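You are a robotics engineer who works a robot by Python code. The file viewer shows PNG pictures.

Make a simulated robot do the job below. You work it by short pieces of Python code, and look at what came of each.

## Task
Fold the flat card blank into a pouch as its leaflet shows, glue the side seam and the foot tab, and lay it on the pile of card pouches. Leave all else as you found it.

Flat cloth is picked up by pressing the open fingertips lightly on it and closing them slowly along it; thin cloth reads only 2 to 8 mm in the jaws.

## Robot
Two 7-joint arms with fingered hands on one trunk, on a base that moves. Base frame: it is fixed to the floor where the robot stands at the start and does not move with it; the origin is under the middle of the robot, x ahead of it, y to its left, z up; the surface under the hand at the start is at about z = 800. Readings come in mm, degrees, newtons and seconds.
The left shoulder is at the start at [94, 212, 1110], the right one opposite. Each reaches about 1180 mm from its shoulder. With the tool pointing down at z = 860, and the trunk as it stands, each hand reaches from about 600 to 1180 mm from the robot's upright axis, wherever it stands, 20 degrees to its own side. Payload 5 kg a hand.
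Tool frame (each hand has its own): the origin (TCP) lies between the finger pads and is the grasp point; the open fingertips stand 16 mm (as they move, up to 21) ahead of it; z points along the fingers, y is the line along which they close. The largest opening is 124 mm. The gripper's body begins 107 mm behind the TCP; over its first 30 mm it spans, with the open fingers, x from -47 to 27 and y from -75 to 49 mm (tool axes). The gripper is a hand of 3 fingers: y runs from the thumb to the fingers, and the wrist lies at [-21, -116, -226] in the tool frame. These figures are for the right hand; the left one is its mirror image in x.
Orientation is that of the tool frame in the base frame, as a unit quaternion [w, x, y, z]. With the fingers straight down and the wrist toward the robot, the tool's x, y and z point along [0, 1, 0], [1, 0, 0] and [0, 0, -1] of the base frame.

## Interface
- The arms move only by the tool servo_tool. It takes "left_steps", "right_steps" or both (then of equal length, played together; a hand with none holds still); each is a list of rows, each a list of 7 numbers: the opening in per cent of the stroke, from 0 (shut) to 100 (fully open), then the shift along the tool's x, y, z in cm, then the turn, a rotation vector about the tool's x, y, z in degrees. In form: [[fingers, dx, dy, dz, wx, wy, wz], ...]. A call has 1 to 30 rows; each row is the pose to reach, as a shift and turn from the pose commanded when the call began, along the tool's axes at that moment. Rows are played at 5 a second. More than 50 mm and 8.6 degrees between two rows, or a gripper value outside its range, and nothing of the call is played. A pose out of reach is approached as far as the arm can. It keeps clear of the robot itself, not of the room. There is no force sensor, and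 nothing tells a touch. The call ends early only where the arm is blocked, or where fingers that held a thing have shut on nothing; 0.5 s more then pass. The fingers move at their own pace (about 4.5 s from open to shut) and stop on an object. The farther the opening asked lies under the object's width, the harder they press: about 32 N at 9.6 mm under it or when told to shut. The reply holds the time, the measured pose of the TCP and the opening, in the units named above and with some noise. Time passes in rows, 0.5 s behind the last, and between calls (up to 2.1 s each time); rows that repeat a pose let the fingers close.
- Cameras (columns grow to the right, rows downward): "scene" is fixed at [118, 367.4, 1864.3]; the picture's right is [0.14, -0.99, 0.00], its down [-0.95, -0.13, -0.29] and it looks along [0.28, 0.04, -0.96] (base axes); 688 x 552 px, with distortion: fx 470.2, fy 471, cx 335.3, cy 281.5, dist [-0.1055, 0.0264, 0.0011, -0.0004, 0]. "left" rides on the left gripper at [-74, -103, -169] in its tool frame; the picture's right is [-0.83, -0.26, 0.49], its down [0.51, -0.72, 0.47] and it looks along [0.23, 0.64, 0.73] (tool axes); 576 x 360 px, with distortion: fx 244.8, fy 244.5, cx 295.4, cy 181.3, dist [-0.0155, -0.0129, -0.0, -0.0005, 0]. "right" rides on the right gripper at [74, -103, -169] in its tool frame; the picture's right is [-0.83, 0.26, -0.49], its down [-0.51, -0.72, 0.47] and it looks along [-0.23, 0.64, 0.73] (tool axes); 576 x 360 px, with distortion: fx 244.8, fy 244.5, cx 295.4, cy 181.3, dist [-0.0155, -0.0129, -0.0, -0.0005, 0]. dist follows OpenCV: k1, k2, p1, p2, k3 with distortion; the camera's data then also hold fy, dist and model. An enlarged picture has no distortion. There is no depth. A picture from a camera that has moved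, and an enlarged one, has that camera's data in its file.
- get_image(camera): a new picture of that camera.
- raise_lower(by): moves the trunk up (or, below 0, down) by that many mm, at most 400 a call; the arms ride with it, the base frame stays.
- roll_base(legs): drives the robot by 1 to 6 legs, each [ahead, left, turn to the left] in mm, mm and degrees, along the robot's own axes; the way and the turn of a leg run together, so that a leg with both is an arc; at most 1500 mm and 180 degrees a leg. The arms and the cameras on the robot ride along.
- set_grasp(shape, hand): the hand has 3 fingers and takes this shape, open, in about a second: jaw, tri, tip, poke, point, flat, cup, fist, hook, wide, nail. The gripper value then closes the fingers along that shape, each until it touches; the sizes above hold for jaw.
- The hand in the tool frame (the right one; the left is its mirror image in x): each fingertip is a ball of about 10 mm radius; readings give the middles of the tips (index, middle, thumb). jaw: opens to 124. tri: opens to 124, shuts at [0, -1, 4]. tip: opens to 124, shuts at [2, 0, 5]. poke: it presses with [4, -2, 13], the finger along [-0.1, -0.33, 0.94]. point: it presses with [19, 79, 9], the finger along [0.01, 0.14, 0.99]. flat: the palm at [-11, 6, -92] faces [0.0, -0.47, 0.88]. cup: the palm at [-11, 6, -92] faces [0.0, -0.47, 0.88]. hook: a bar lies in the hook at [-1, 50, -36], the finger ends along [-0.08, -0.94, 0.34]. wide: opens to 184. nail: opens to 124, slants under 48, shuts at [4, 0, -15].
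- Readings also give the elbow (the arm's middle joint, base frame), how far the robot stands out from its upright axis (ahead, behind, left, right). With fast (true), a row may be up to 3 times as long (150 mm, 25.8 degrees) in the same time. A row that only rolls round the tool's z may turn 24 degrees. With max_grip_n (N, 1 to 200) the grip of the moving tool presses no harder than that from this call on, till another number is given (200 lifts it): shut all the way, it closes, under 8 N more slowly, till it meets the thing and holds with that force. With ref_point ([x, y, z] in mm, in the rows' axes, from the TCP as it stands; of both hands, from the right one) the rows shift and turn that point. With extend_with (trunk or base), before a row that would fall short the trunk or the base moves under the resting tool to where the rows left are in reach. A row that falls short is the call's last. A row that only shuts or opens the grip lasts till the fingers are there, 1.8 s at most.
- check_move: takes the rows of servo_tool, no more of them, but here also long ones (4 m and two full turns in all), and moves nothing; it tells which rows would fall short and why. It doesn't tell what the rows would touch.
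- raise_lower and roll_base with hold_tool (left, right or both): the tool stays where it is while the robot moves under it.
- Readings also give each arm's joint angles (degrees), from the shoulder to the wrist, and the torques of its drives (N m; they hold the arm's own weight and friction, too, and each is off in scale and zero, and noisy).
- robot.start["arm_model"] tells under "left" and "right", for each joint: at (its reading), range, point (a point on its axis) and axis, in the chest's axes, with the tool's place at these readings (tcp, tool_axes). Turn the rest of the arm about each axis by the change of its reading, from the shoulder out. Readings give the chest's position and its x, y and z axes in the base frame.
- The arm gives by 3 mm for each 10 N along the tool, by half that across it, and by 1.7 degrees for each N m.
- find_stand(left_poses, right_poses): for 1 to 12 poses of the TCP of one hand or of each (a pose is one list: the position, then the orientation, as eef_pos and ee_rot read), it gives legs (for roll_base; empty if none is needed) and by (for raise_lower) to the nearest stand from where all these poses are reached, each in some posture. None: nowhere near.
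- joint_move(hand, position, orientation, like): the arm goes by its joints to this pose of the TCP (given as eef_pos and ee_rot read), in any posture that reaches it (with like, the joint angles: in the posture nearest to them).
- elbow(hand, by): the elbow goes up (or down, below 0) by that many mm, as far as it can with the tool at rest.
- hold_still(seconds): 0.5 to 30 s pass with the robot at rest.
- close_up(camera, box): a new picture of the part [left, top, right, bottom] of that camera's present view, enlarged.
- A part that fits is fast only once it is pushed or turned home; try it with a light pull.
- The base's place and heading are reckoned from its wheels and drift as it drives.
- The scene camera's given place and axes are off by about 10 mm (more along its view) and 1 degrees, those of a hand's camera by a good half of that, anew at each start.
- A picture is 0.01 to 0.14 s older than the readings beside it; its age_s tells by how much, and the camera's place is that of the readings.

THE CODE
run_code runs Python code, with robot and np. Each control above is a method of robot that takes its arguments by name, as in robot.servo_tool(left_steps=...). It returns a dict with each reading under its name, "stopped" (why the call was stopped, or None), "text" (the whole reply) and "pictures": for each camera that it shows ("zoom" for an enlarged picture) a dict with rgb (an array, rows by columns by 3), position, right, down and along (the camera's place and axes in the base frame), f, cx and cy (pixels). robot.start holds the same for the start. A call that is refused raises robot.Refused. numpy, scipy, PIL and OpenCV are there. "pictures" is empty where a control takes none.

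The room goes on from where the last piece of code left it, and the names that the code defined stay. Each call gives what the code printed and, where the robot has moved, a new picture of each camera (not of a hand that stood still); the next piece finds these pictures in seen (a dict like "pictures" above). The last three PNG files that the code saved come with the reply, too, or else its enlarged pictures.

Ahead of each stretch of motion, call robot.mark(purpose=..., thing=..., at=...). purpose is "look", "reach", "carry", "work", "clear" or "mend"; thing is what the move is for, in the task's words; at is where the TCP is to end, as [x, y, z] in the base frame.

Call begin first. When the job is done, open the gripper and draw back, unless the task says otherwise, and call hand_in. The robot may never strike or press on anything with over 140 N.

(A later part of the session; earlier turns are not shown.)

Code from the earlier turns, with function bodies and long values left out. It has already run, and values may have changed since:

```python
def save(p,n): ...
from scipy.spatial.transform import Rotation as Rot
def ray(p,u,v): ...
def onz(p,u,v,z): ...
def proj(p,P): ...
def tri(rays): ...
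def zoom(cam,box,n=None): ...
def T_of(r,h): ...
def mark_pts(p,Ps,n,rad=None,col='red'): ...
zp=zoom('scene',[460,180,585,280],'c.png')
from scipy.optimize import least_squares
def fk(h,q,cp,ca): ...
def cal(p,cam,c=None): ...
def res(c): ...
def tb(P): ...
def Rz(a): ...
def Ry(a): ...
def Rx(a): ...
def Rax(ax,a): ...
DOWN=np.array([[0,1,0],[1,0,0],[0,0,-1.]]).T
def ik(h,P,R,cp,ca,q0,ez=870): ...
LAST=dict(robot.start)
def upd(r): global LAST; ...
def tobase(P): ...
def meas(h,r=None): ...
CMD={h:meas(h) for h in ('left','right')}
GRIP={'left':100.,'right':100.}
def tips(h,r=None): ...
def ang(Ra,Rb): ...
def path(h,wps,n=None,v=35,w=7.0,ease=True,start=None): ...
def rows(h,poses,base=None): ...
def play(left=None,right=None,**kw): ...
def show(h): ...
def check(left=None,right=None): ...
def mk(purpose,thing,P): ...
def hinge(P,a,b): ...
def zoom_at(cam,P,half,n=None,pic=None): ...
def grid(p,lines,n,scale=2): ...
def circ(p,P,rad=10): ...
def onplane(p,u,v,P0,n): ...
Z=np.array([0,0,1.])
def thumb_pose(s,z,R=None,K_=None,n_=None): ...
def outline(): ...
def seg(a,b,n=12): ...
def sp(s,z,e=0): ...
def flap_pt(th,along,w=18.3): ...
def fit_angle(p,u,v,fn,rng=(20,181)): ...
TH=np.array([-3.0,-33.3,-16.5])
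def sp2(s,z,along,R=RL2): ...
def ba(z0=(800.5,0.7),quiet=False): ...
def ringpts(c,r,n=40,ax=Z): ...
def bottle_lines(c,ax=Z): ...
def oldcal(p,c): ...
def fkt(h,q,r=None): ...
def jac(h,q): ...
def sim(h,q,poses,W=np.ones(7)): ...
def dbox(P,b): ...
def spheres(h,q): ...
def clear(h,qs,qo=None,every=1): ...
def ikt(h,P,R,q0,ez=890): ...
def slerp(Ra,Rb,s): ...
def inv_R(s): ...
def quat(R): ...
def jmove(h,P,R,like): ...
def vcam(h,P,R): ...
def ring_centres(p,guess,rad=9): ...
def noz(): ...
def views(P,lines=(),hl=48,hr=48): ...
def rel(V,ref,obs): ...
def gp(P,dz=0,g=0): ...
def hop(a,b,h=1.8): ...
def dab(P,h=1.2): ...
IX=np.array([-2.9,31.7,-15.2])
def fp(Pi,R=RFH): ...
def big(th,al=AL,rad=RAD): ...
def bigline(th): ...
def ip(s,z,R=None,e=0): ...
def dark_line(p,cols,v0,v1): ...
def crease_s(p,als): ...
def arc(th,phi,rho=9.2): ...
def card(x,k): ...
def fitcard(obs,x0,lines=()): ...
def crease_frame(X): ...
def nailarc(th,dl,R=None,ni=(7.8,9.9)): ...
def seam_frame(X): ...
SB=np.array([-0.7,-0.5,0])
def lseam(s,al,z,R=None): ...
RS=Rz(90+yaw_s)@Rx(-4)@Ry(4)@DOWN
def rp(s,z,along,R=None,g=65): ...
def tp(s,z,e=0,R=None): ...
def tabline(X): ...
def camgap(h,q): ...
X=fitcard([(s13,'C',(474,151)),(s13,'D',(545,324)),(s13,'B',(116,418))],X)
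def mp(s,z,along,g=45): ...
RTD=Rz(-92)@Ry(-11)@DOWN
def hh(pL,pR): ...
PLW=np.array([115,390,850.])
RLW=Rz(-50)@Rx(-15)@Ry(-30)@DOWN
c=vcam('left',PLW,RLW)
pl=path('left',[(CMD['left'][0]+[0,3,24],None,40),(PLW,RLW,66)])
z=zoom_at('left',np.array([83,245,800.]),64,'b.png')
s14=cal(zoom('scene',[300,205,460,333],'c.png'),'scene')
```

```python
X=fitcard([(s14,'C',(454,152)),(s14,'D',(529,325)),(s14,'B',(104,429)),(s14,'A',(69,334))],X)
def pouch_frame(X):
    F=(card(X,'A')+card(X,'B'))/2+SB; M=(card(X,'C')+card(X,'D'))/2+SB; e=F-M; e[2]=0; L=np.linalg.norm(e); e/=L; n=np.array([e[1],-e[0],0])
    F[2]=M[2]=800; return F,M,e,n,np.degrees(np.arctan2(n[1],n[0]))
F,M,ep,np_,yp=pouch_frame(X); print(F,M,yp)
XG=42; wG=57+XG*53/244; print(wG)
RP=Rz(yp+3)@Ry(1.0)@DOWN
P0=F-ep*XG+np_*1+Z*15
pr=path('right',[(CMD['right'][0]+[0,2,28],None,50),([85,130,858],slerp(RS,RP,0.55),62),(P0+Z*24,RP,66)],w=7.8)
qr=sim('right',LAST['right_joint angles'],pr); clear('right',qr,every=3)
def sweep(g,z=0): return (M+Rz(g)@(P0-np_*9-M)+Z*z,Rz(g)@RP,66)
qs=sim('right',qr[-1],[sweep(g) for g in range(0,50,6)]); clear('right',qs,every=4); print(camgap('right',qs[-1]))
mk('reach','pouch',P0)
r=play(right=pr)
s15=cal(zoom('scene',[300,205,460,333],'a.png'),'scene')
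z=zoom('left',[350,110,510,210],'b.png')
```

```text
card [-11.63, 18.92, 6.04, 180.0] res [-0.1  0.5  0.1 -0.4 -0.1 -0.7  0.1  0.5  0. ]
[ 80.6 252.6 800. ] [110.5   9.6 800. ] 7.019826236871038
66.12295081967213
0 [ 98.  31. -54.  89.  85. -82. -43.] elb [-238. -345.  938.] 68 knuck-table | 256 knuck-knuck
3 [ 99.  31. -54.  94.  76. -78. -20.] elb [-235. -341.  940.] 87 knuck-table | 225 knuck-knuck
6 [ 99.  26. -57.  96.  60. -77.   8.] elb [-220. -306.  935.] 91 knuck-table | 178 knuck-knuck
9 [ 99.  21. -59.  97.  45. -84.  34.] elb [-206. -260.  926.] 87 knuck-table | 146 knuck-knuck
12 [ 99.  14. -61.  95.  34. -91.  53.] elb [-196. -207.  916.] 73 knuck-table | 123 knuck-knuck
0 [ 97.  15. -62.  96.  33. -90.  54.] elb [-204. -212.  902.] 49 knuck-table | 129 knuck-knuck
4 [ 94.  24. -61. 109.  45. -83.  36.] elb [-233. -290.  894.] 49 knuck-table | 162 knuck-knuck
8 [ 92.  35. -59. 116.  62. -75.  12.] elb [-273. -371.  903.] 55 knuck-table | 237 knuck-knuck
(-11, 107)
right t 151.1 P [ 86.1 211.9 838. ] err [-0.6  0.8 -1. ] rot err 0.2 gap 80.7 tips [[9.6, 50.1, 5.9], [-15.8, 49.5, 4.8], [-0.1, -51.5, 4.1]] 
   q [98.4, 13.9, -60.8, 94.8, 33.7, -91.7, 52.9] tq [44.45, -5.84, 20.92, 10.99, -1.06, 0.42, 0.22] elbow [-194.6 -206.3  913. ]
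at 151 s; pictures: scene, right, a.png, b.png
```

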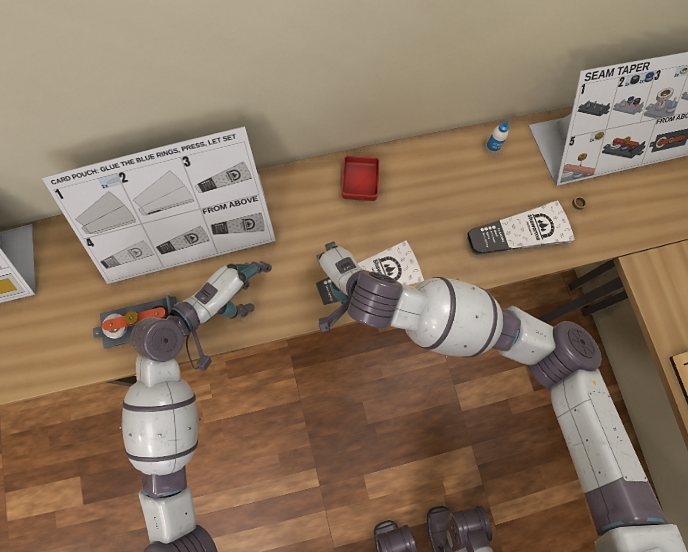

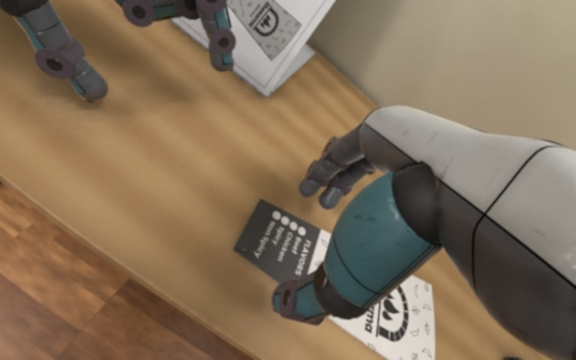

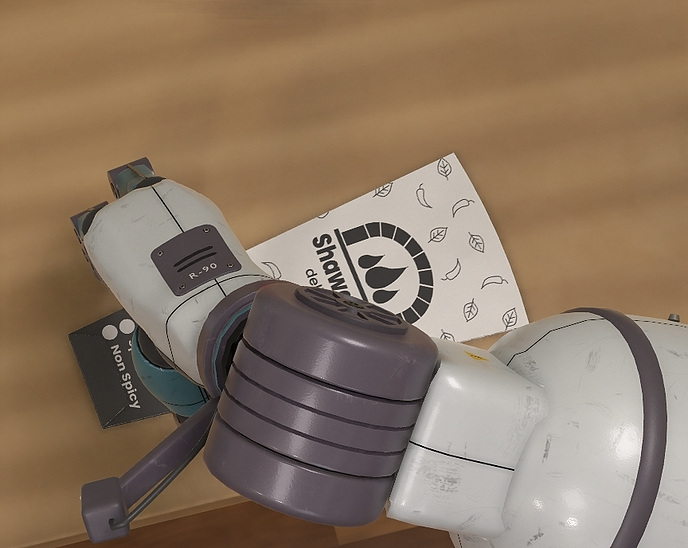

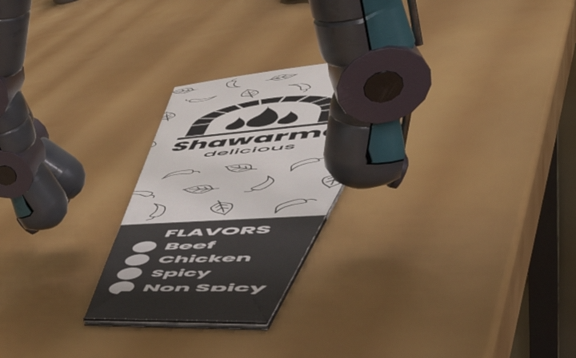

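```python
P0[2]=815.2
def sweep(g,z=0): return (M+Rz(g)@(P0-np_*11-M)+Z*z,Rz(g)@RP,66)
pr=[(P0+Z*12,RP,66),(P0+Z*3,RP,66),(P0-np_*2,RP,66),(P0-np_*8,RP,66)]+[sweep(g) for g in (1,3.5,6.5,10,13.5,17,20)]
mk('work','pouch',sweep(46)[0])
r=play(right=pr); print(tips('right'))
s15=cal(zoom('scene',[290,215,465,355],'a.png'),'scene')
z=zoom('left',[380,100,556,210],'b.png')
z=zoom('right',[210,150,418,280],'c.png')
```

```text
right t 153.9 P [  8.5 186.1 817.2] err [-0.9  0.3  2. ] rot err 0.5 gap 80.7 tips [[9.6, 50.1, 5.9], [-15.8, 49.5, 4.8], [-0.1, -51.5, 4.1]] 
   q [94.3, 22.8, -61.7, 108.0, 41.6, -84.3, 40.1] tq [38.6, -3.83, 17.45, 8.01, -0.23, 0.42, 0.24] elbow [-227.7 -277.6  893.5]
[[ 47.1 219.3 810.7]
 [ 59.2 197.  812. ]
 [-36.2 160.3 813.6]]
at 154 s; pictures: scene, right, a.png, b.png, c.png
```

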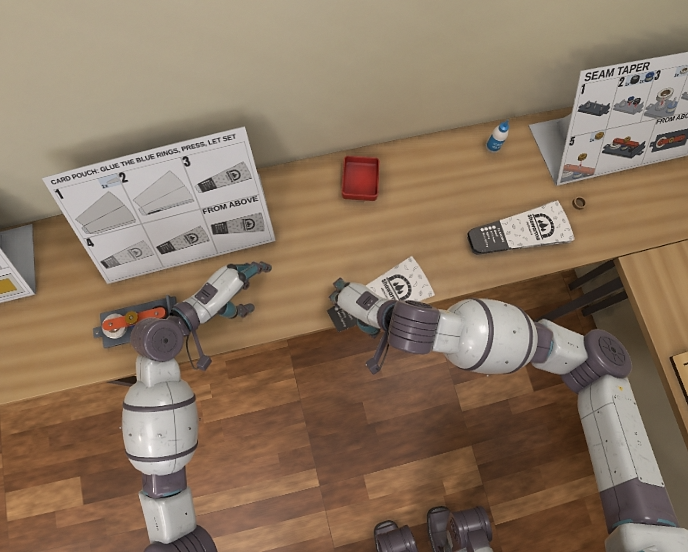

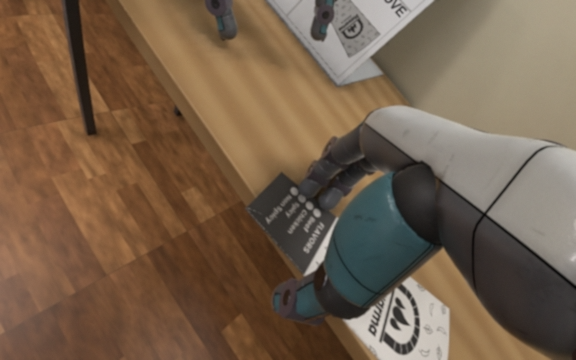

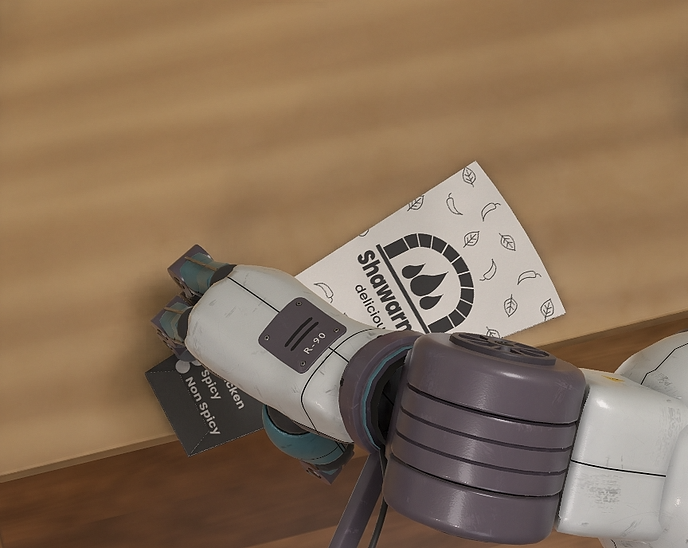

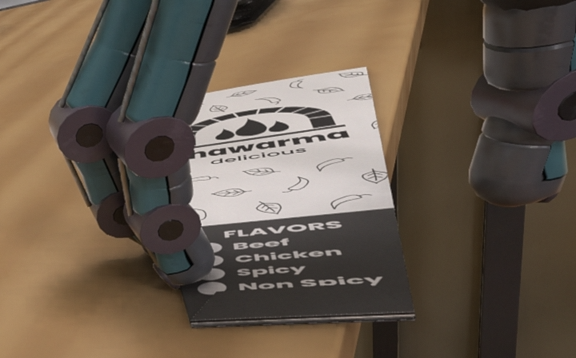

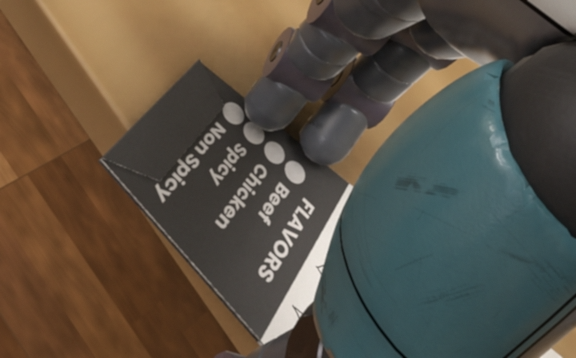

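```python
X=fitcard([(s15,'C',(476,160)),(s15,'D',(566,313)),(s15,'B',(189,455.5)),(s15,'A',(144.5,373))],X)
F,M,ep,np_,yp=pouch_frame(X); print(F,M,yp,[card(X,k)+SB for k in 'ABCD'])
COM=F-ep*134-np_*3; print('COM',COM)
for uv in [(0,474),(170,436),(560,334),(688,307),(0,483),(688,314)]: print(tb(onz(s15,*uv,800))+SB)
Ac,em,nm=crease_frame(X); Ac=Ac+SB
print([(((t-Ac)@nm).round(1),((Ac-t)@em).round(1)) for t in tips('right')])
z=zoom_at('left',tips('right')[0],40,'a.png')
```

```text
card [-66.64, 7.7, 12.98, 180.0] res [-0.1  0.6 -0.3 -0.4 -0.1  0.1  0.5 -0.3  0. ]
[ 10.7 238.4 800. ] [ 69.8   0.8 800. ] 13.957686836042058 [array([ 38.3, 245.3, 800.1]), array([-16.9, 231.5, 800.2]), array([123.1,  14. , 800.1]), array([ 16.4, -12.4, 800.2])]
COM [ 40.1 107.7 800. ]
[ -2.  343.1 800. ]
[ -2.8 239.7 800. ]
[  4.3  -5.2 800. ]
[  2.7 -86.3 800. ]
[ -7.2 344.2 800. ]
[ -1.5 -85.  800. ]
[(np.float64(-0.7), np.float64(27.5)), (np.float64(3.0), np.float64(52.6)), (np.float64(-99.2), np.float64(54.2))]
at 154 s; pictures: a.png
```

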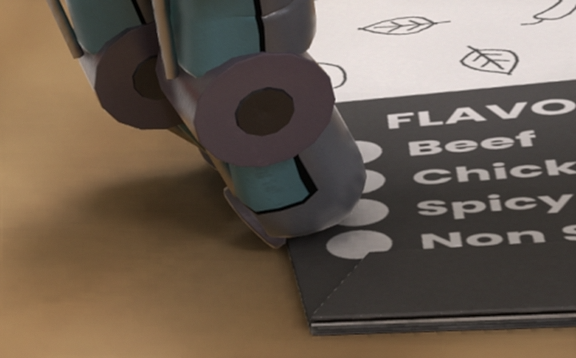

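```python
Bc,Dc,es,ns=seam_frame(X); Bc=Bc+SB; Dc=Dc+SB
RQ=Rz(18.5)@Ry(-9.6)@DOWN
def fmid(g): return np.array([-3.5,g*0.62+9.3,5.3])
R_now=CMD['right'][1]; f0=CMD['right'][0]+R_now@fmid(66); print(f0,(f0-Ac)@nm,(Ac-f0)@em)
f1=Ac-em*41+nm*1.5; f1[2]=810.2
pr=[]
for s in (0.15,0.4,0.65,0.88,1):
    g=66+(51-66)*s; R=slerp(R_now,RQ,s); pr.append((f0+(f1-f0)*s-R@fmid(g),R,g))
thp=pr[-1][0]+RQ@[0,-(51*0.62+10.5),4]; print(thp,(thp-Bc)@ns)
mk('reach','pouch',pr[-1][0])
r=play(right=pr); t=tips('right'); print(t,[((x-Ac)@nm).round(1) for x in t[:2]],(t[2]-Bc)@ns)
z=zoom_at('left',(t[0]+t[2])/2,64,'a.png')
z=zoom('right',[210,150,450,330],'b.png')
z=cal(zoom('scene',[290,215,465,355]),'scene'); grid(z,[([card(X,k) for k in ['A','C','D','B','A']],'lime')],'c.png',1)
```

```text
[ 54.6 207.8 809. ] 2.3485871380873835 40.81508327350153
[-25.1 184.6 797.6] -14.453653895856416
right t 155.4 P [ 12.1 197.2 809.9] err [-1.6 -0.4  1.3] rot err 0.2 gap 63.6 tips [[9.3, 42.1, 4.5], [-16.1, 41.5, 3.3], [0.2, -44.2, 4.0]] 
   q [90.8, 22.2, -63.9, 112.6, 24.7, -84.7, 53.8] tq [38.84, -4.34, 19.88, 8.42, -1.19, 0.48, 0.34] elbow [-242.3 -272.2  870.1]
[[ 49.2 219.4 812.4]
 [ 56.5 195.1 813.6]
 [-28.7 183.7 798.6]] [np.float64(1.3), np.float64(-0.2)] -18.11734089299308
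at 155 s; pictures: scene, right, a.png, b.png, c.png
```

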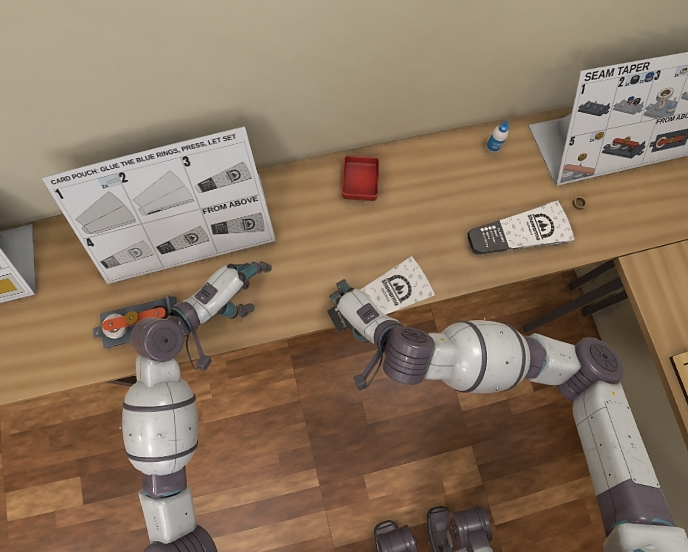

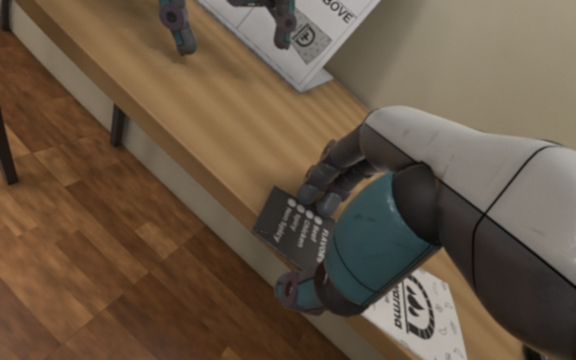

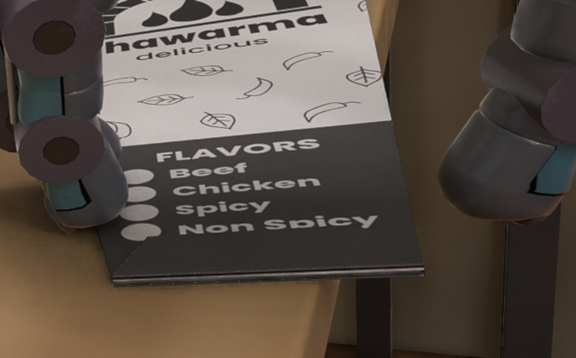

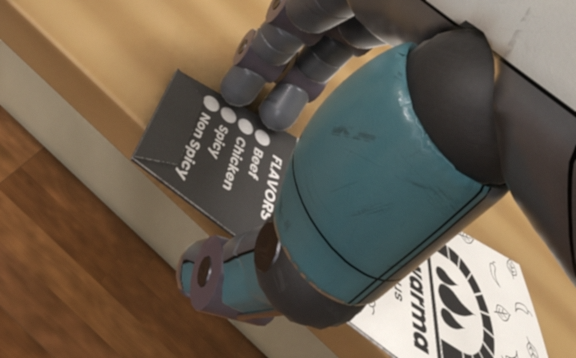

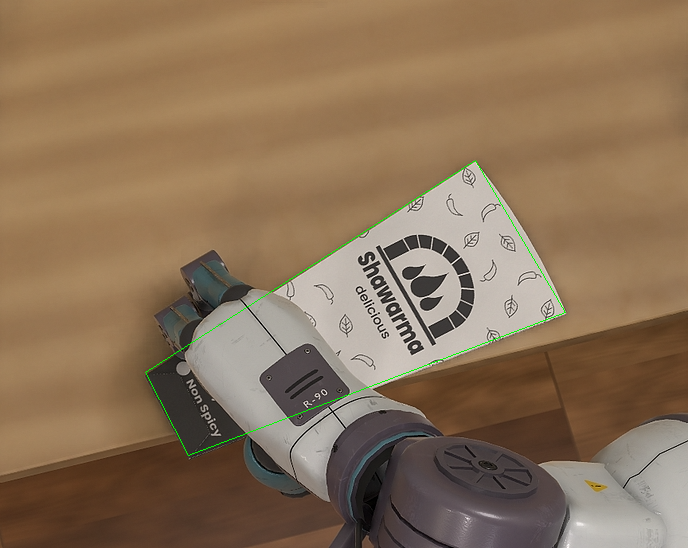

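```python
P,R,g=CMD['right'][0],CMD['right'][1],GRIP['right']
mk('mend','pouch',P+[-12,0,0])
pr=[(P+[-1,0,-1.2],R,g),(P+[-5,0,-1.2],R,g),(P+[-10,0,-1.2],R,g),(P+[-12,0,-1],R,g),(P+[-12,0,8],R,g)]
RC=Rz(yp+2)@DOWN; PC=F+[-12,0,0]-ep*126+Z*42
pr+=path('right',[(P+[-10,-8,28],None,60),(PC,RC,88)],start=pr[-1],n=7)
r=play(right=pr); print(tips('right'))
s16=cal(zoom('scene',[300,235,460,363],'a.png'),'scene')
l16=cal(zoom('left',[400,130,560,230],'b.png'),'left')
r16=cal(zoom('right',[90,110,330,260],'c.png'),'right')
```

```text
right t 158.3 P [ 29.7 116.  842.2] err [ 0.6 -0.2  0.2] rot err 0.2 gap 106.9 tips [[8.5, 63.2, 5.2], [-15.4, 62.8, 5.2], [-0.3, -64.2, 4.1]] 
   q [93.8, 27.1, -57.3, 110.7, 38.9, -90.9, 48.4] tq [40.14, -2.29, 20.76, 8.94, -1.1, 0.69, 0.45] elbow [-238.4 -312.2  899.1]
[[ 88.1 141.6 836.8]
 [ 94.3 118.5 836.8]
 [-31.9  97.9 838.3]]
at 158 s; pictures: scene, right, a.png, b.png, c.png
```

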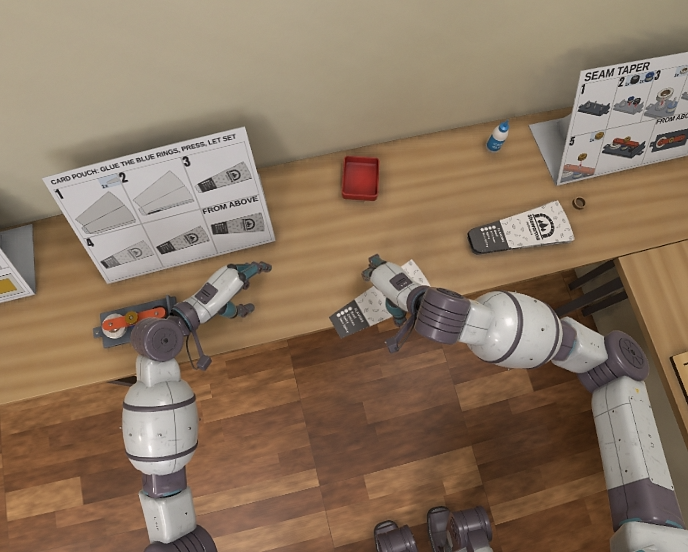

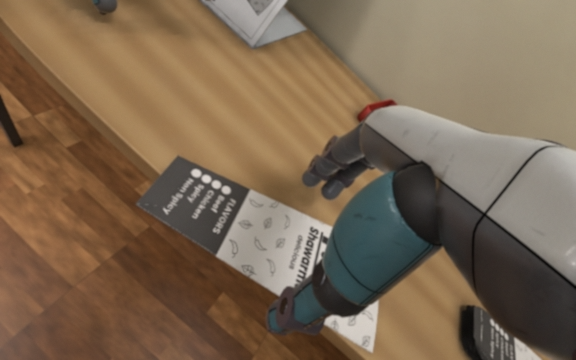

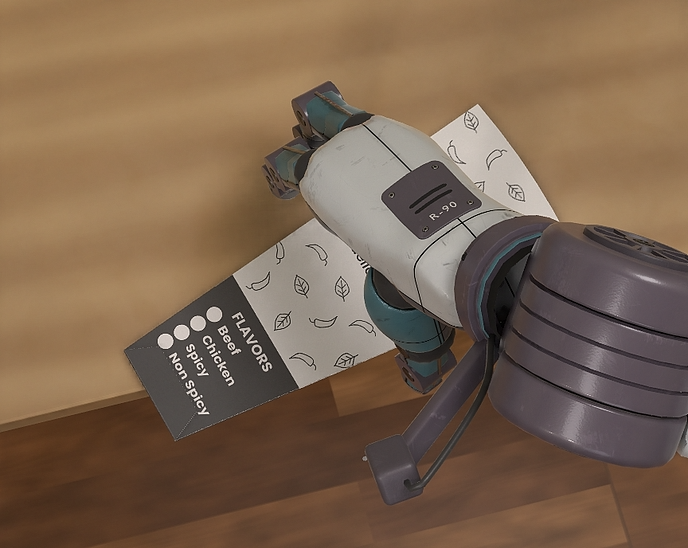

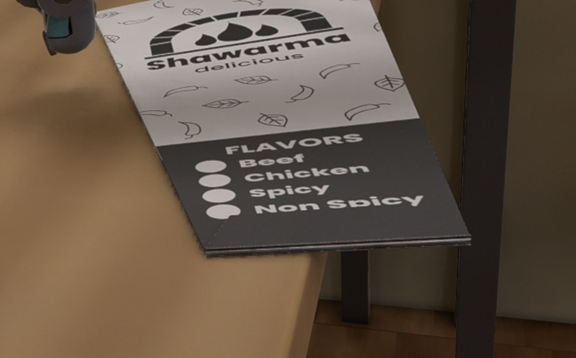

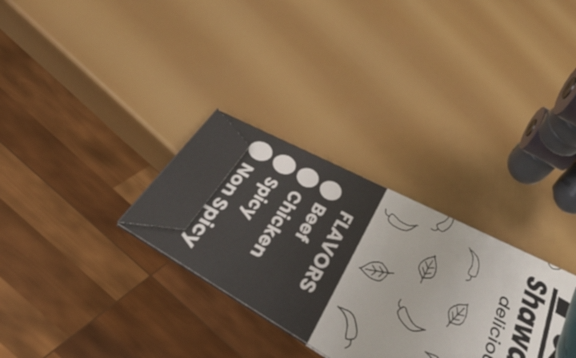

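```python
X=fitcard([(s16,'C',(479,103)),(s16,'B',(175,441.5)),(s16,'A',(122.5,352))],X)
F,M,ep,np_,yp=pouch_frame(X); COM=F-ep*134-np_*3; Bc,Dc,es,ns=seam_frame(X); Bc=Bc+SB; Dc=Dc+SB; Ac,em,nm=crease_frame(X); Ac=Ac+SB
print(F,M,yp,COM,Ac,Bc)
print('B left',tb(onz(l16,470,243,800.2)),'A',tb(onz(l16,205,254,800.2)),'right',tb(onz(r16,117,224,801.5)),tb(onz(r16,218,110,801.5)))
print('rim left',tb(onz(l16,305,345,795)),tb(onz(l16,327,255,795)),'right',tb(onz(r16,0,45,792)),tb(onz(r16,165,170,792)),'scene',tb(onz(s16,0,432,792))+SB,tb(onz(s16,145,396,792))+SB)
RU=Rz(-32)@Ry(-35)@DOWN
U=Bc+ns*10-es*12; U[2]=0; print(U)
def up(z,d=(0,0),g=36): return (U+[d[0],d[1],800+z]-RU@TH,RU,g)
pl=path('left',[up(38,(0,105),44),up(-6,(-24,38)),up(-14.5,(-12,16)),up(-14.5,(-1,0))],v=28)
ql=sim('left',LAST['left_joint angles'],pl); clear('left',ql,every=2); print(camgap('left',ql[-1])); check(pl)
for p in pl: print([(p[0]+p[1]@np.array(c)).round() for c in (TH,IX)])
```

```text
card [-78.8, 7.41, 15.13, 180.0] res [-1.1  1.   0.3 -0.4  0.9 -0.6  0. ]
[ -6.  236.9 800. ] [ 62.    1.6 800. ] 16.10884742591152 [ 28.3 107.3 800. ] [ 21.4 244.8 800.1] [-33.4 228.9 800.2]
B left [-33.1 230.8 800.2] A [ 22.1 245.6 800.2] right [-32.7 230.  801.5] [ 22.4 245.5 801.5]
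rim left [ -4.2 275.9 795. ] [ -4.6 233.3 795. ] right [-12.3 310.4 792. ] [ -5.2 240.1 792. ] scene [ -5.4 320.7 792. ] [ -4.1 239.  792. ]
[-21.4 218.8   0. ]
0 [ 69.  50. -22.  91. 102. -55. -33.] elb [-423.  658.  864.] 69 thb-table | 210 knuck-knuck
2 [ 60.  56. -21. 108.  87. -40. -18.] elb [-483.  692.  872.] 66 thb-table | 173 knuck-knuck
4 [ 53.  56. -20. 120.  59. -35.   5.] elb [-515.  693.  857.] 75 thb-table | 141 knuck-knuck
6 [ 49.  50. -19. 125.  44. -39.  12.] elb [-524.  664.  813.] 77 thb-table | 109 knuck-palm2
8 [ 47.  44. -21. 126.  37. -41.  13.] elb [-523.  627.  774.] 49 knuck-table | 80 knuck-knuck
10 [ 51.  39. -24. 123.  33. -43.  13.] elb [-496.  594.  754.] 43 knuck-table | 44 knuck-knuck
(-33, 103)
left 11 every row is in reach
left fingertips at the last pose, as now bent (base frame): [[392.0, 344.0, 817.0], [316.0, 371.0, 835.0], [309.0, 359.0, 759.0]]
[array([ 74., 408., 848.]), array([117., 371., 879.])]
[array([ 47., 392., 847.]), array([ 91., 356., 879.])]
[array([ 23., 374., 845.]), array([ 67., 340., 878.])]
[array([  2., 355., 843.]), array([ 48., 324., 877.])]
[array([-14., 335., 840.]), array([ 32., 306., 875.])]
[array([-26., 316., 835.]), array([ 20., 287., 872.])]
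[array([-36., 295., 822.]), array([ 10., 266., 858.])]
[array([-43., 273., 804.]), array([  2., 245., 841.])]
[array([-44., 251., 791.]), array([  2., 223., 828.])]
[array([-30., 230., 786.]), array([ 16., 201., 822.])]
[array([-22., 219., 786.]), array([ 23., 190., 822.])]
at 158 s; pictures: scene
```

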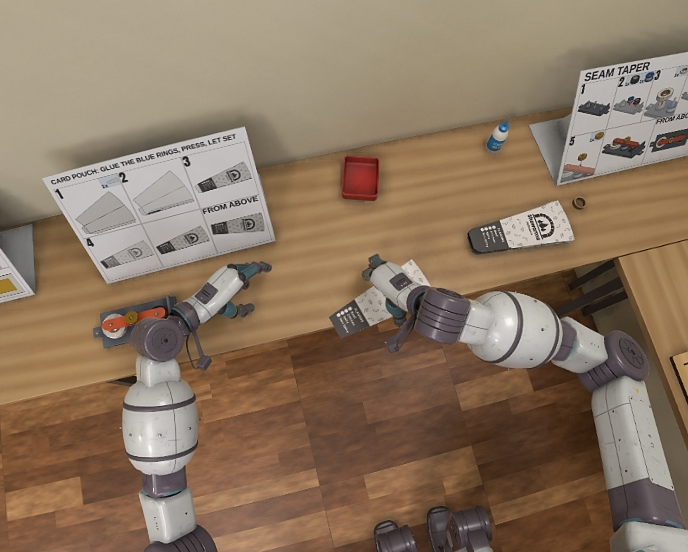

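```python
U=U+[0.3,0.8,0]
pl=path('left',[up(36,(0,108),44),up(-10,(-24,42)),up(-15,(-13,19)),up(-14.5,(-1,0))],v=28)
RC=Rz(yp+2)@Ry(-0.6)@DOWN; PC=F-ep*130+np_*0.8+Z*19
pr=path('right',[(PC,RC,88)],n=4)
mk('reach','foot corner of the pouch',pl[-1][0])
r=play(pl,pr); print(tips('left'),tips('right'))
z=zoom('right',[90,110,330,260],'a.png'); z=zoom('scene',[300,270,420,366],'b.png')
```

```text
left t 161.5 P [ 11.1 202.2 791.7] err [ 0.5 -0.5  0.6] rot err 0.2 gap 44.5 tips [[-3.6, 31.1, -15.2], [13.4, -3.8, -56.2], [-2.2, -32.7, -15.9]] 
   q [51.1, 39.5, -24.4, 122.8, 33.1, -43.0, 13.4] tq [24.86, 13.79, 12.07, 13.88, 0.09, 1.67, 0.28] elbow [-495.2  594.1  755.2]
right t 161.5 P [ 29.2 112.1 818.9] err [-1.6 -0.1 -0.1] rot err 0.3 gap 109.5 tips [[8.8, 64.0, 4.3], [-15.8, 64.1, 4.7], [-0.4, -66.2, 3.7]] 
   q [92.4, 28.5, -58.5, 110.7, 38.0, -86.9, 46.7] tq [40.83, -1.79, 20.03, 9.63, -0.98, 0.83, 0.37] elbow [-249.5 -321.7  890.3]
[[ 23.4 190.2 821.9]
 [-11.8 232.1 835.7]
 [-20.5 219.3 786. ]] [[ 87.3 140.5 815.2]
 [ 95.1 117.1 814.9]
 [-33.5  91.  814.5]]
at 162 s; pictures: scene, right, left, a.png, b.png
```

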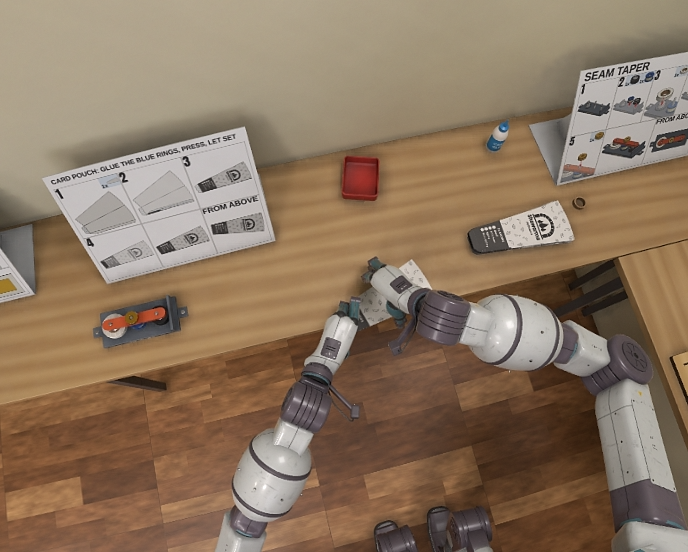

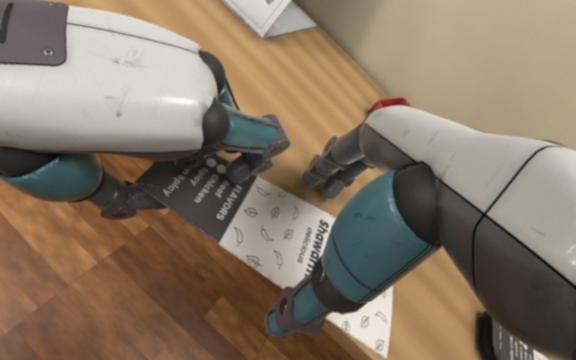

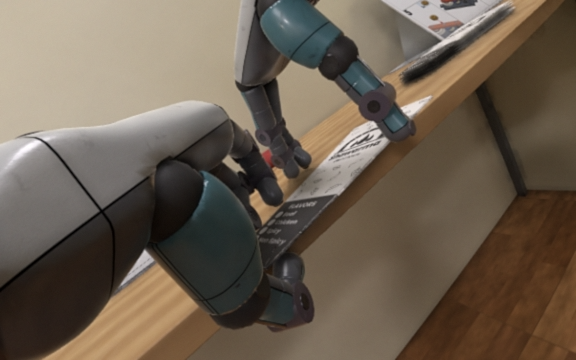

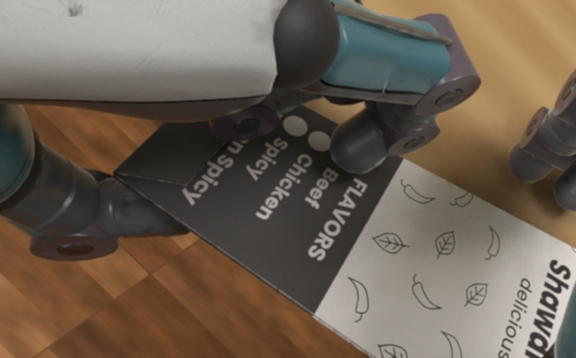

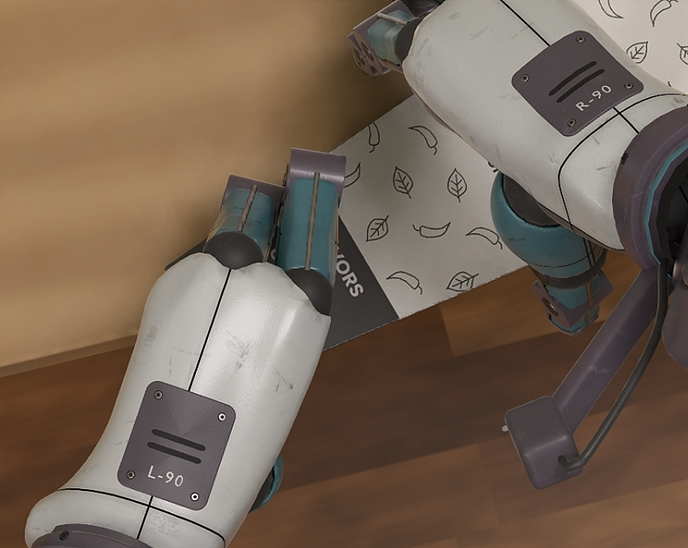

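```python
mk('work','foot corner of the pouch',up(17)[0])
r=play(left=[up(-11,(-0.5,0)),up(-6),up(1),up(8,(0.2,-0.5)),up(14,(0.4,-1)),up(16.5,(0.5,-1.3))]); print(tips('left'),tips('right'))
r17=cal(zoom('right',[120,140,472,360],'a.png'),'right'); l17=cal(zoom('left',[235,90,507,260],'b.png'),'left'); s17=cal(zoom('scene',[320,245,450,349],'c.png'),'scene')
```

```text
left t 163.0 P [ 11.5 201.3 822.2] err [-0.6 -0.2  0.1] rot err 0.3 gap 44.5 tips [[-3.6, 31.1, -15.2], [13.4, -3.8, -56.2], [-2.2, -32.7, -15.9]] 
   q [53.6, 39.7, -23.9, 124.5, 34.3, -46.6, 14.6] tq [25.57, 12.7, 12.0, 13.05, 0.02, 1.71, 0.25] elbow [-476.8  595.5  762.7]
[[ 23.9 189.2 852.4]
 [-11.3 231.1 866.3]
 [-20.2 218.4 816.7]] [[ 87.3 140.5 815.2]
 [ 95.1 117.1 814.9]
 [-33.5  91.  814.5]]
at 163 s; pictures: scene, left, a.png, b.png, c.png
```

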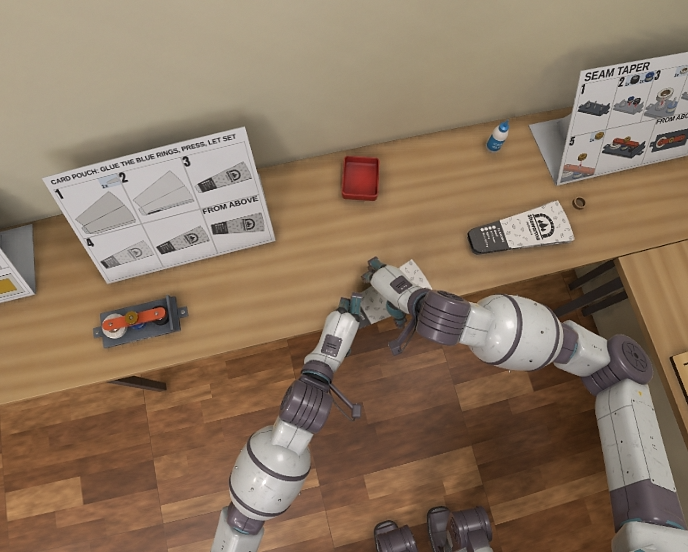

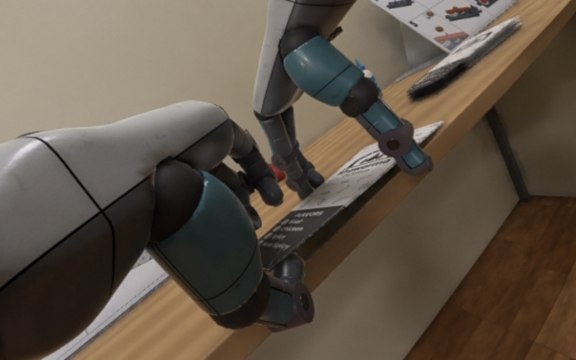

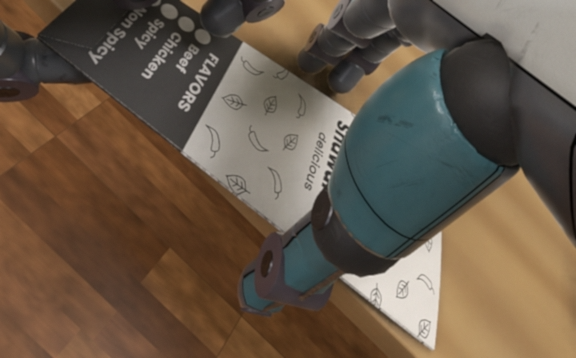

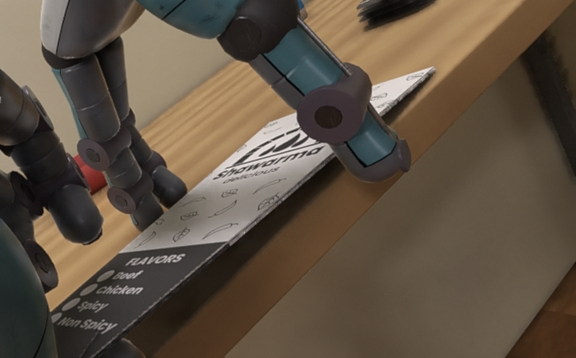

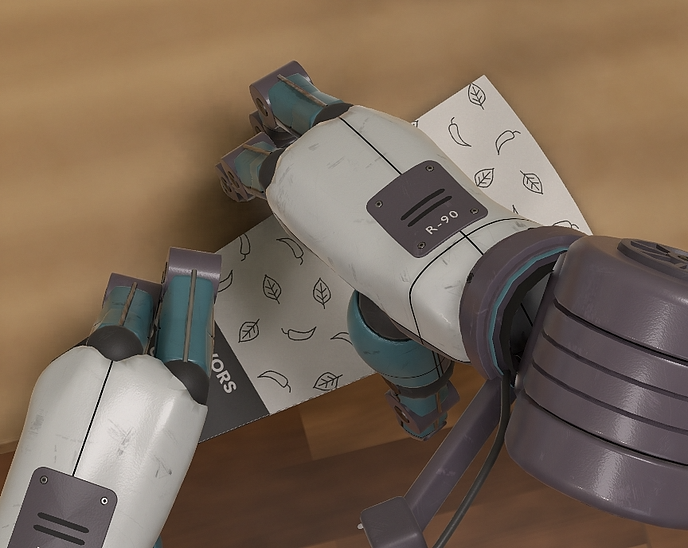

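```python
RPO=np.array([np_,ep,Z]).T   # pouch frame: across, toward the foot, up; origin at foot middle
LOC={k:RPO.T@(P-F) for k,P in dict(K1=tb(onz(s16,232,275,801.7))+SB,K2=tb(onz(s16,300,389,801.7))+SB,A=Ac+Z*1.6,B=Bc+Z*1.5,C=card(X,'C')+SB+Z*1.6,D=Dc+Z*1.5).items()}; print(LOC)
def fit6(obs,x0):
    def f(x):
        R=Rot.from_rotvec(np.radians(x[3:])).as_matrix()@RPO; o=[]
        for p,k,uv in obs:
            P=x[:3]+R@LOC[k]-(SB if p['f']>1000 and p['position'][2]>1500 else 0); o+=list((proj(p,tobase(P))-uv)*np.linalg.norm(tobase(P)-p['position'])/p['f'])
        return o
    s=least_squares(f,x0); print(s.x,s.fun); return s.x[:3],Rot.from_rotvec(np.radians(s.x[3:])).as_matrix()@RPO
Fp,Rp=fit6([(r17,'K1',(242,41)),(r17,'K2',(181,150)),(r17,'B',(37,38)),(r17,'D',(434,350)),(l17,'K1',(118,255)),(l17,'K2',(229,243)),(l17,'D',(434,68)),(s17,'K2',(270,414)),(s17,'C',(483,74))],np.r_[F+Z*28,0,0,0])
print(Rp*100); print([Rp.T@(t-Fp) for t in tips('right')], Rp.T@(tips('left')[2]-Fp))
```

```text
{'K1': array([ 36.5, -72.8,   1.7]), 'K2': array([-37.2, -73.1,   1.7]), 'A': array([28.5,  0. ,  1.7]), 'B': array([-28.5,  -0. ,   1.7]), 'C': array([  54.9, -244.9,    1.7]), 'D': array([ -54.9, -244.8,    1.7])}
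[ -3.7 236.4 828.3   6.2   2.1  -0.3] [-0.1  0.8 -0.2  1.2  0.3 -0.3 -1.3 -0.3  0.2 -0.5  0.1 -0.5 -0.4 -1.2 -1.2 -0.3 -0.2 -0.3]
[[ 96.2 -27.    3.6]
 [ 27.2  95.6 -10.8]
 [ -0.5  11.3  99.4]]
[array([  61.5, -117.8,    0.6]), array([  62.7, -142.2,    3.1]), array([ -68.2, -132.5,    0.9])] [-20.7 -14.1 -10.2]
at 163 s; pictures: none, as the robot has not moved
```

```python
RC2=Rp@Rz(3)@Ry(-0.65)@DOWN; Pt=Fp+Rp@[-0.3,-130,5.2]; Pt=Pt+(CMD['right'][0]-meas('right')[0])*[0.7,0.7,1]
mk('reach','pouch',Pt)
r=play(right=[((CMD['right'][0]+Pt)/2,slerp(CMD['right'][1],RC2,0.5),83),(Pt,RC2,77),(Pt,RC2,0),(Pt,RC2,0),(Pt,RC2,0)],max_grip_n=6)
print([Rp.T@(t-Fp) for t in tips('right')])
def pline(Fp,Rp): return [([Fp+Rp@LOC[k] for k in ['A','K1','C','D','K2','B','A']],'lime'),([Fp+Rp@LOC[k] for k in ['K1','K2']],'lime')]
r18=cal(zoom('right',[120,140,472,360]),'right'); grid(r18,pline(Fp,Rp),'a.png',1)
l18=cal(zoom('left',[280,110,456,220]),'left'); grid(l18,pline(Fp,Rp),'b.png',1)
```

```text
right t 166.0 P [ 32.1 112.3 818.3] err [-0.3  0.8 -0.5] rot err 0.1 gap 81.1 tips [[9.0, 45.6, 5.3], [-15.6, 48.4, 4.6], [-0.2, -54.6, 3.9]] 
   q [89.9, 29.9, -55.1, 110.2, 42.0, -82.1, 46.3] tq [39.83, -0.06, 20.42, 8.52, -0.98, 1.14, 0.09] elbow [-263.1 -332.7  879.9]
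[array([  45.9, -118. ,   -0. ]), array([  49.9, -142.4,    0.7]), array([ -53.7, -132.5,    0.1])]
at 166 s; pictures: scene, right, a.png, b.png
```

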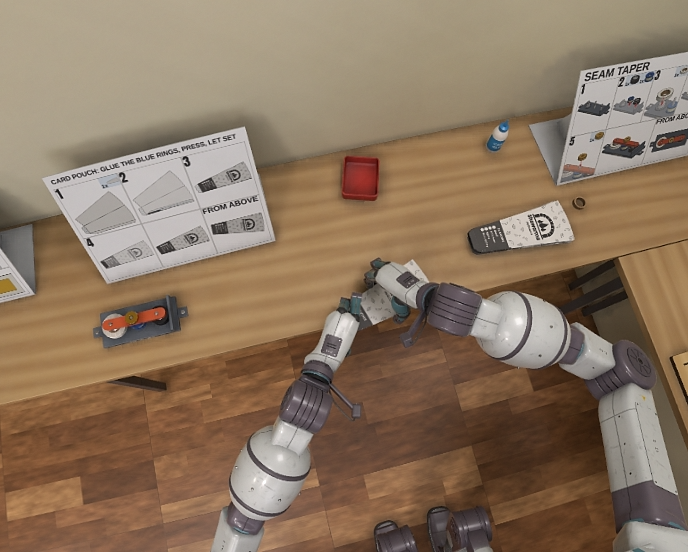

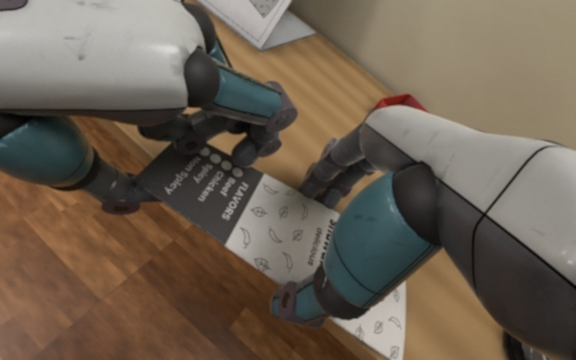

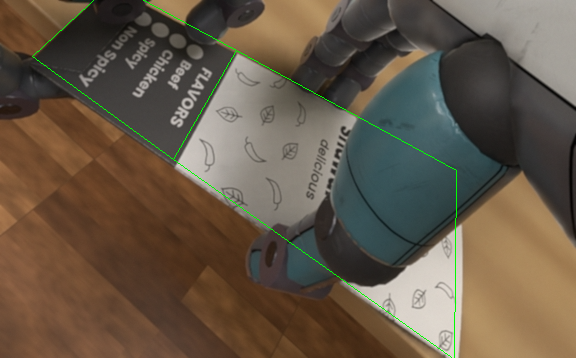

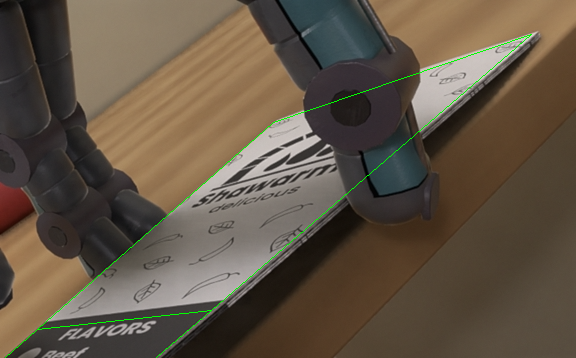

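```python
RLV=Rz(yp+3)@Ry(-0.65)@DOWN
mk('carry','pouch',[118,-283,835])
pr=[(Pt+[0,0,3],slerp(RC2,RLV,0.1),0),(Pt+[4,-1,8],slerp(RC2,RLV,0.3),0),(Pt+[12,-4,12],slerp(RC2,RLV,0.5),0)]
r=play(right=pr)
r19=cal(zoom('right',[120,140,472,360],'a.png'),'right')
l19=cal(zoom('left',[270,90,462,210],'b.png'),'left')
lp=cal(zoom('left',[395,10,539,100],'c.png'),'left')
```

```text
right t 167.0 P [ 44.3 108.  831. ] err [-0.1  0.5  0.2] rot err 0.3 gap 83.1 tips [[8.3, 46.7, 5.1], [-15.6, 48.4, 4.6], [-0.2, -54.6, 3.9]] 
   q [92.3, 28.9, -55.9, 108.7, 41.7, -84.4, 44.4] tq [41.19, -0.34, 19.71, 9.35, -0.92, 0.76, 0.42] elbow [-249.9 -324.4  894. ]
at 167 s; pictures: scene, right, a.png, b.png, c.png
```

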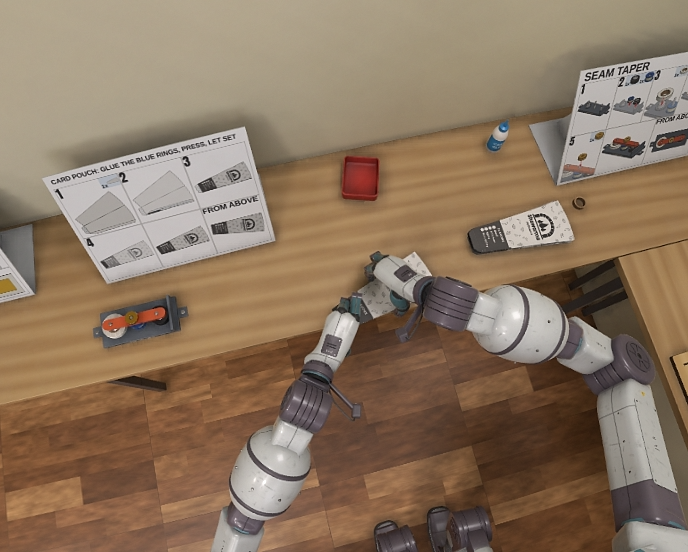

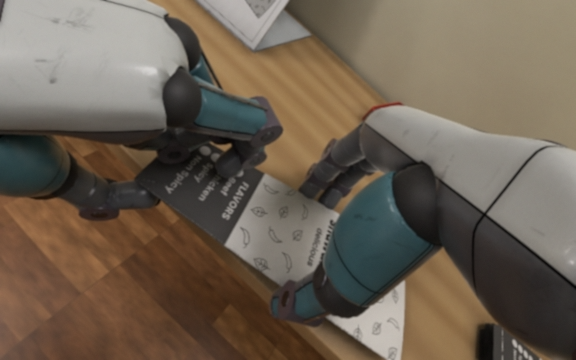

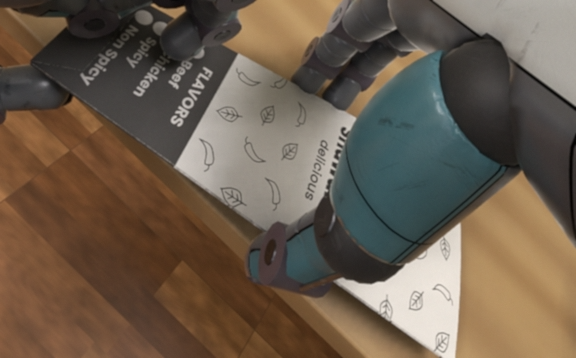

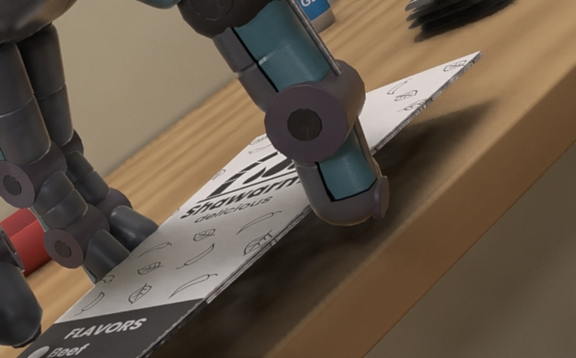

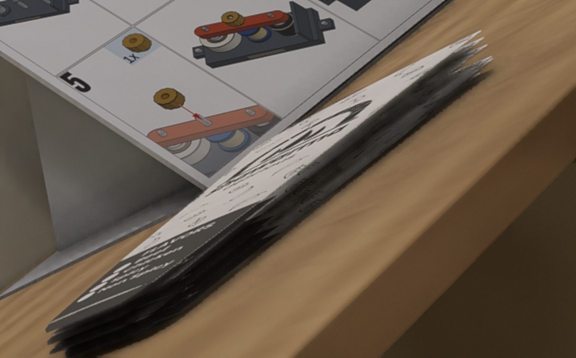

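```python
zpc=cal(zp,'scene')
for k,a,b in [('D',(481,31),(614,331)),('K2',(253,208),(274,369)),('K1',(120,263),(212,228))]:
    P,e=tri([ray(lp,*a),ray(zpc,*b)]); print(k,tb(P),np.round(e,1))
print('bottom D',tb(onz(lp,494,59,801)))
zp3=cal(zoom('scene',[460,185,585,285],'a.png'),'scene')
Fh,Rh=fit6([(r19,'K1',(238,54)),(r19,'K2',(176,164)),(r19,'B',(31,62)),(l19,'K1',(57,322)),(l19,'K2',(205,298)),(l19,'D',(479,52))],np.r_[Fp+[12,-4,6],3,1,0])
print([Rh.T@(t-Fh) for t in tips('right')]); print(Rh*100)
```

```text
D [  65.9 -386.   820.4] [0.6 0.6]
K2 [  88.5 -224.6  817. ] [3.3 3.3]
K1 [ 158.6 -220.2  819.8] [0.3 0.3]
bottom D [  74.9 -413.8  801. ]
[  5.  229.2 834.2   3.8   1.    0.4] [ 0.4 -0.2 -0.2  1.4  0.5 -0.2 -1.3  1.1 -0.  -0.3  0.2 -0.1]
[array([  49.4, -116.8,    0.6]), array([  52.3, -140.6,    1.4]), array([ -51.4, -130.1,    1.3])]
[[ 95.9 -28.4   1.8]
 [ 28.5  95.6  -6.6]
 [  0.2   6.9  99.8]]
at 167 s; pictures: a.png
```

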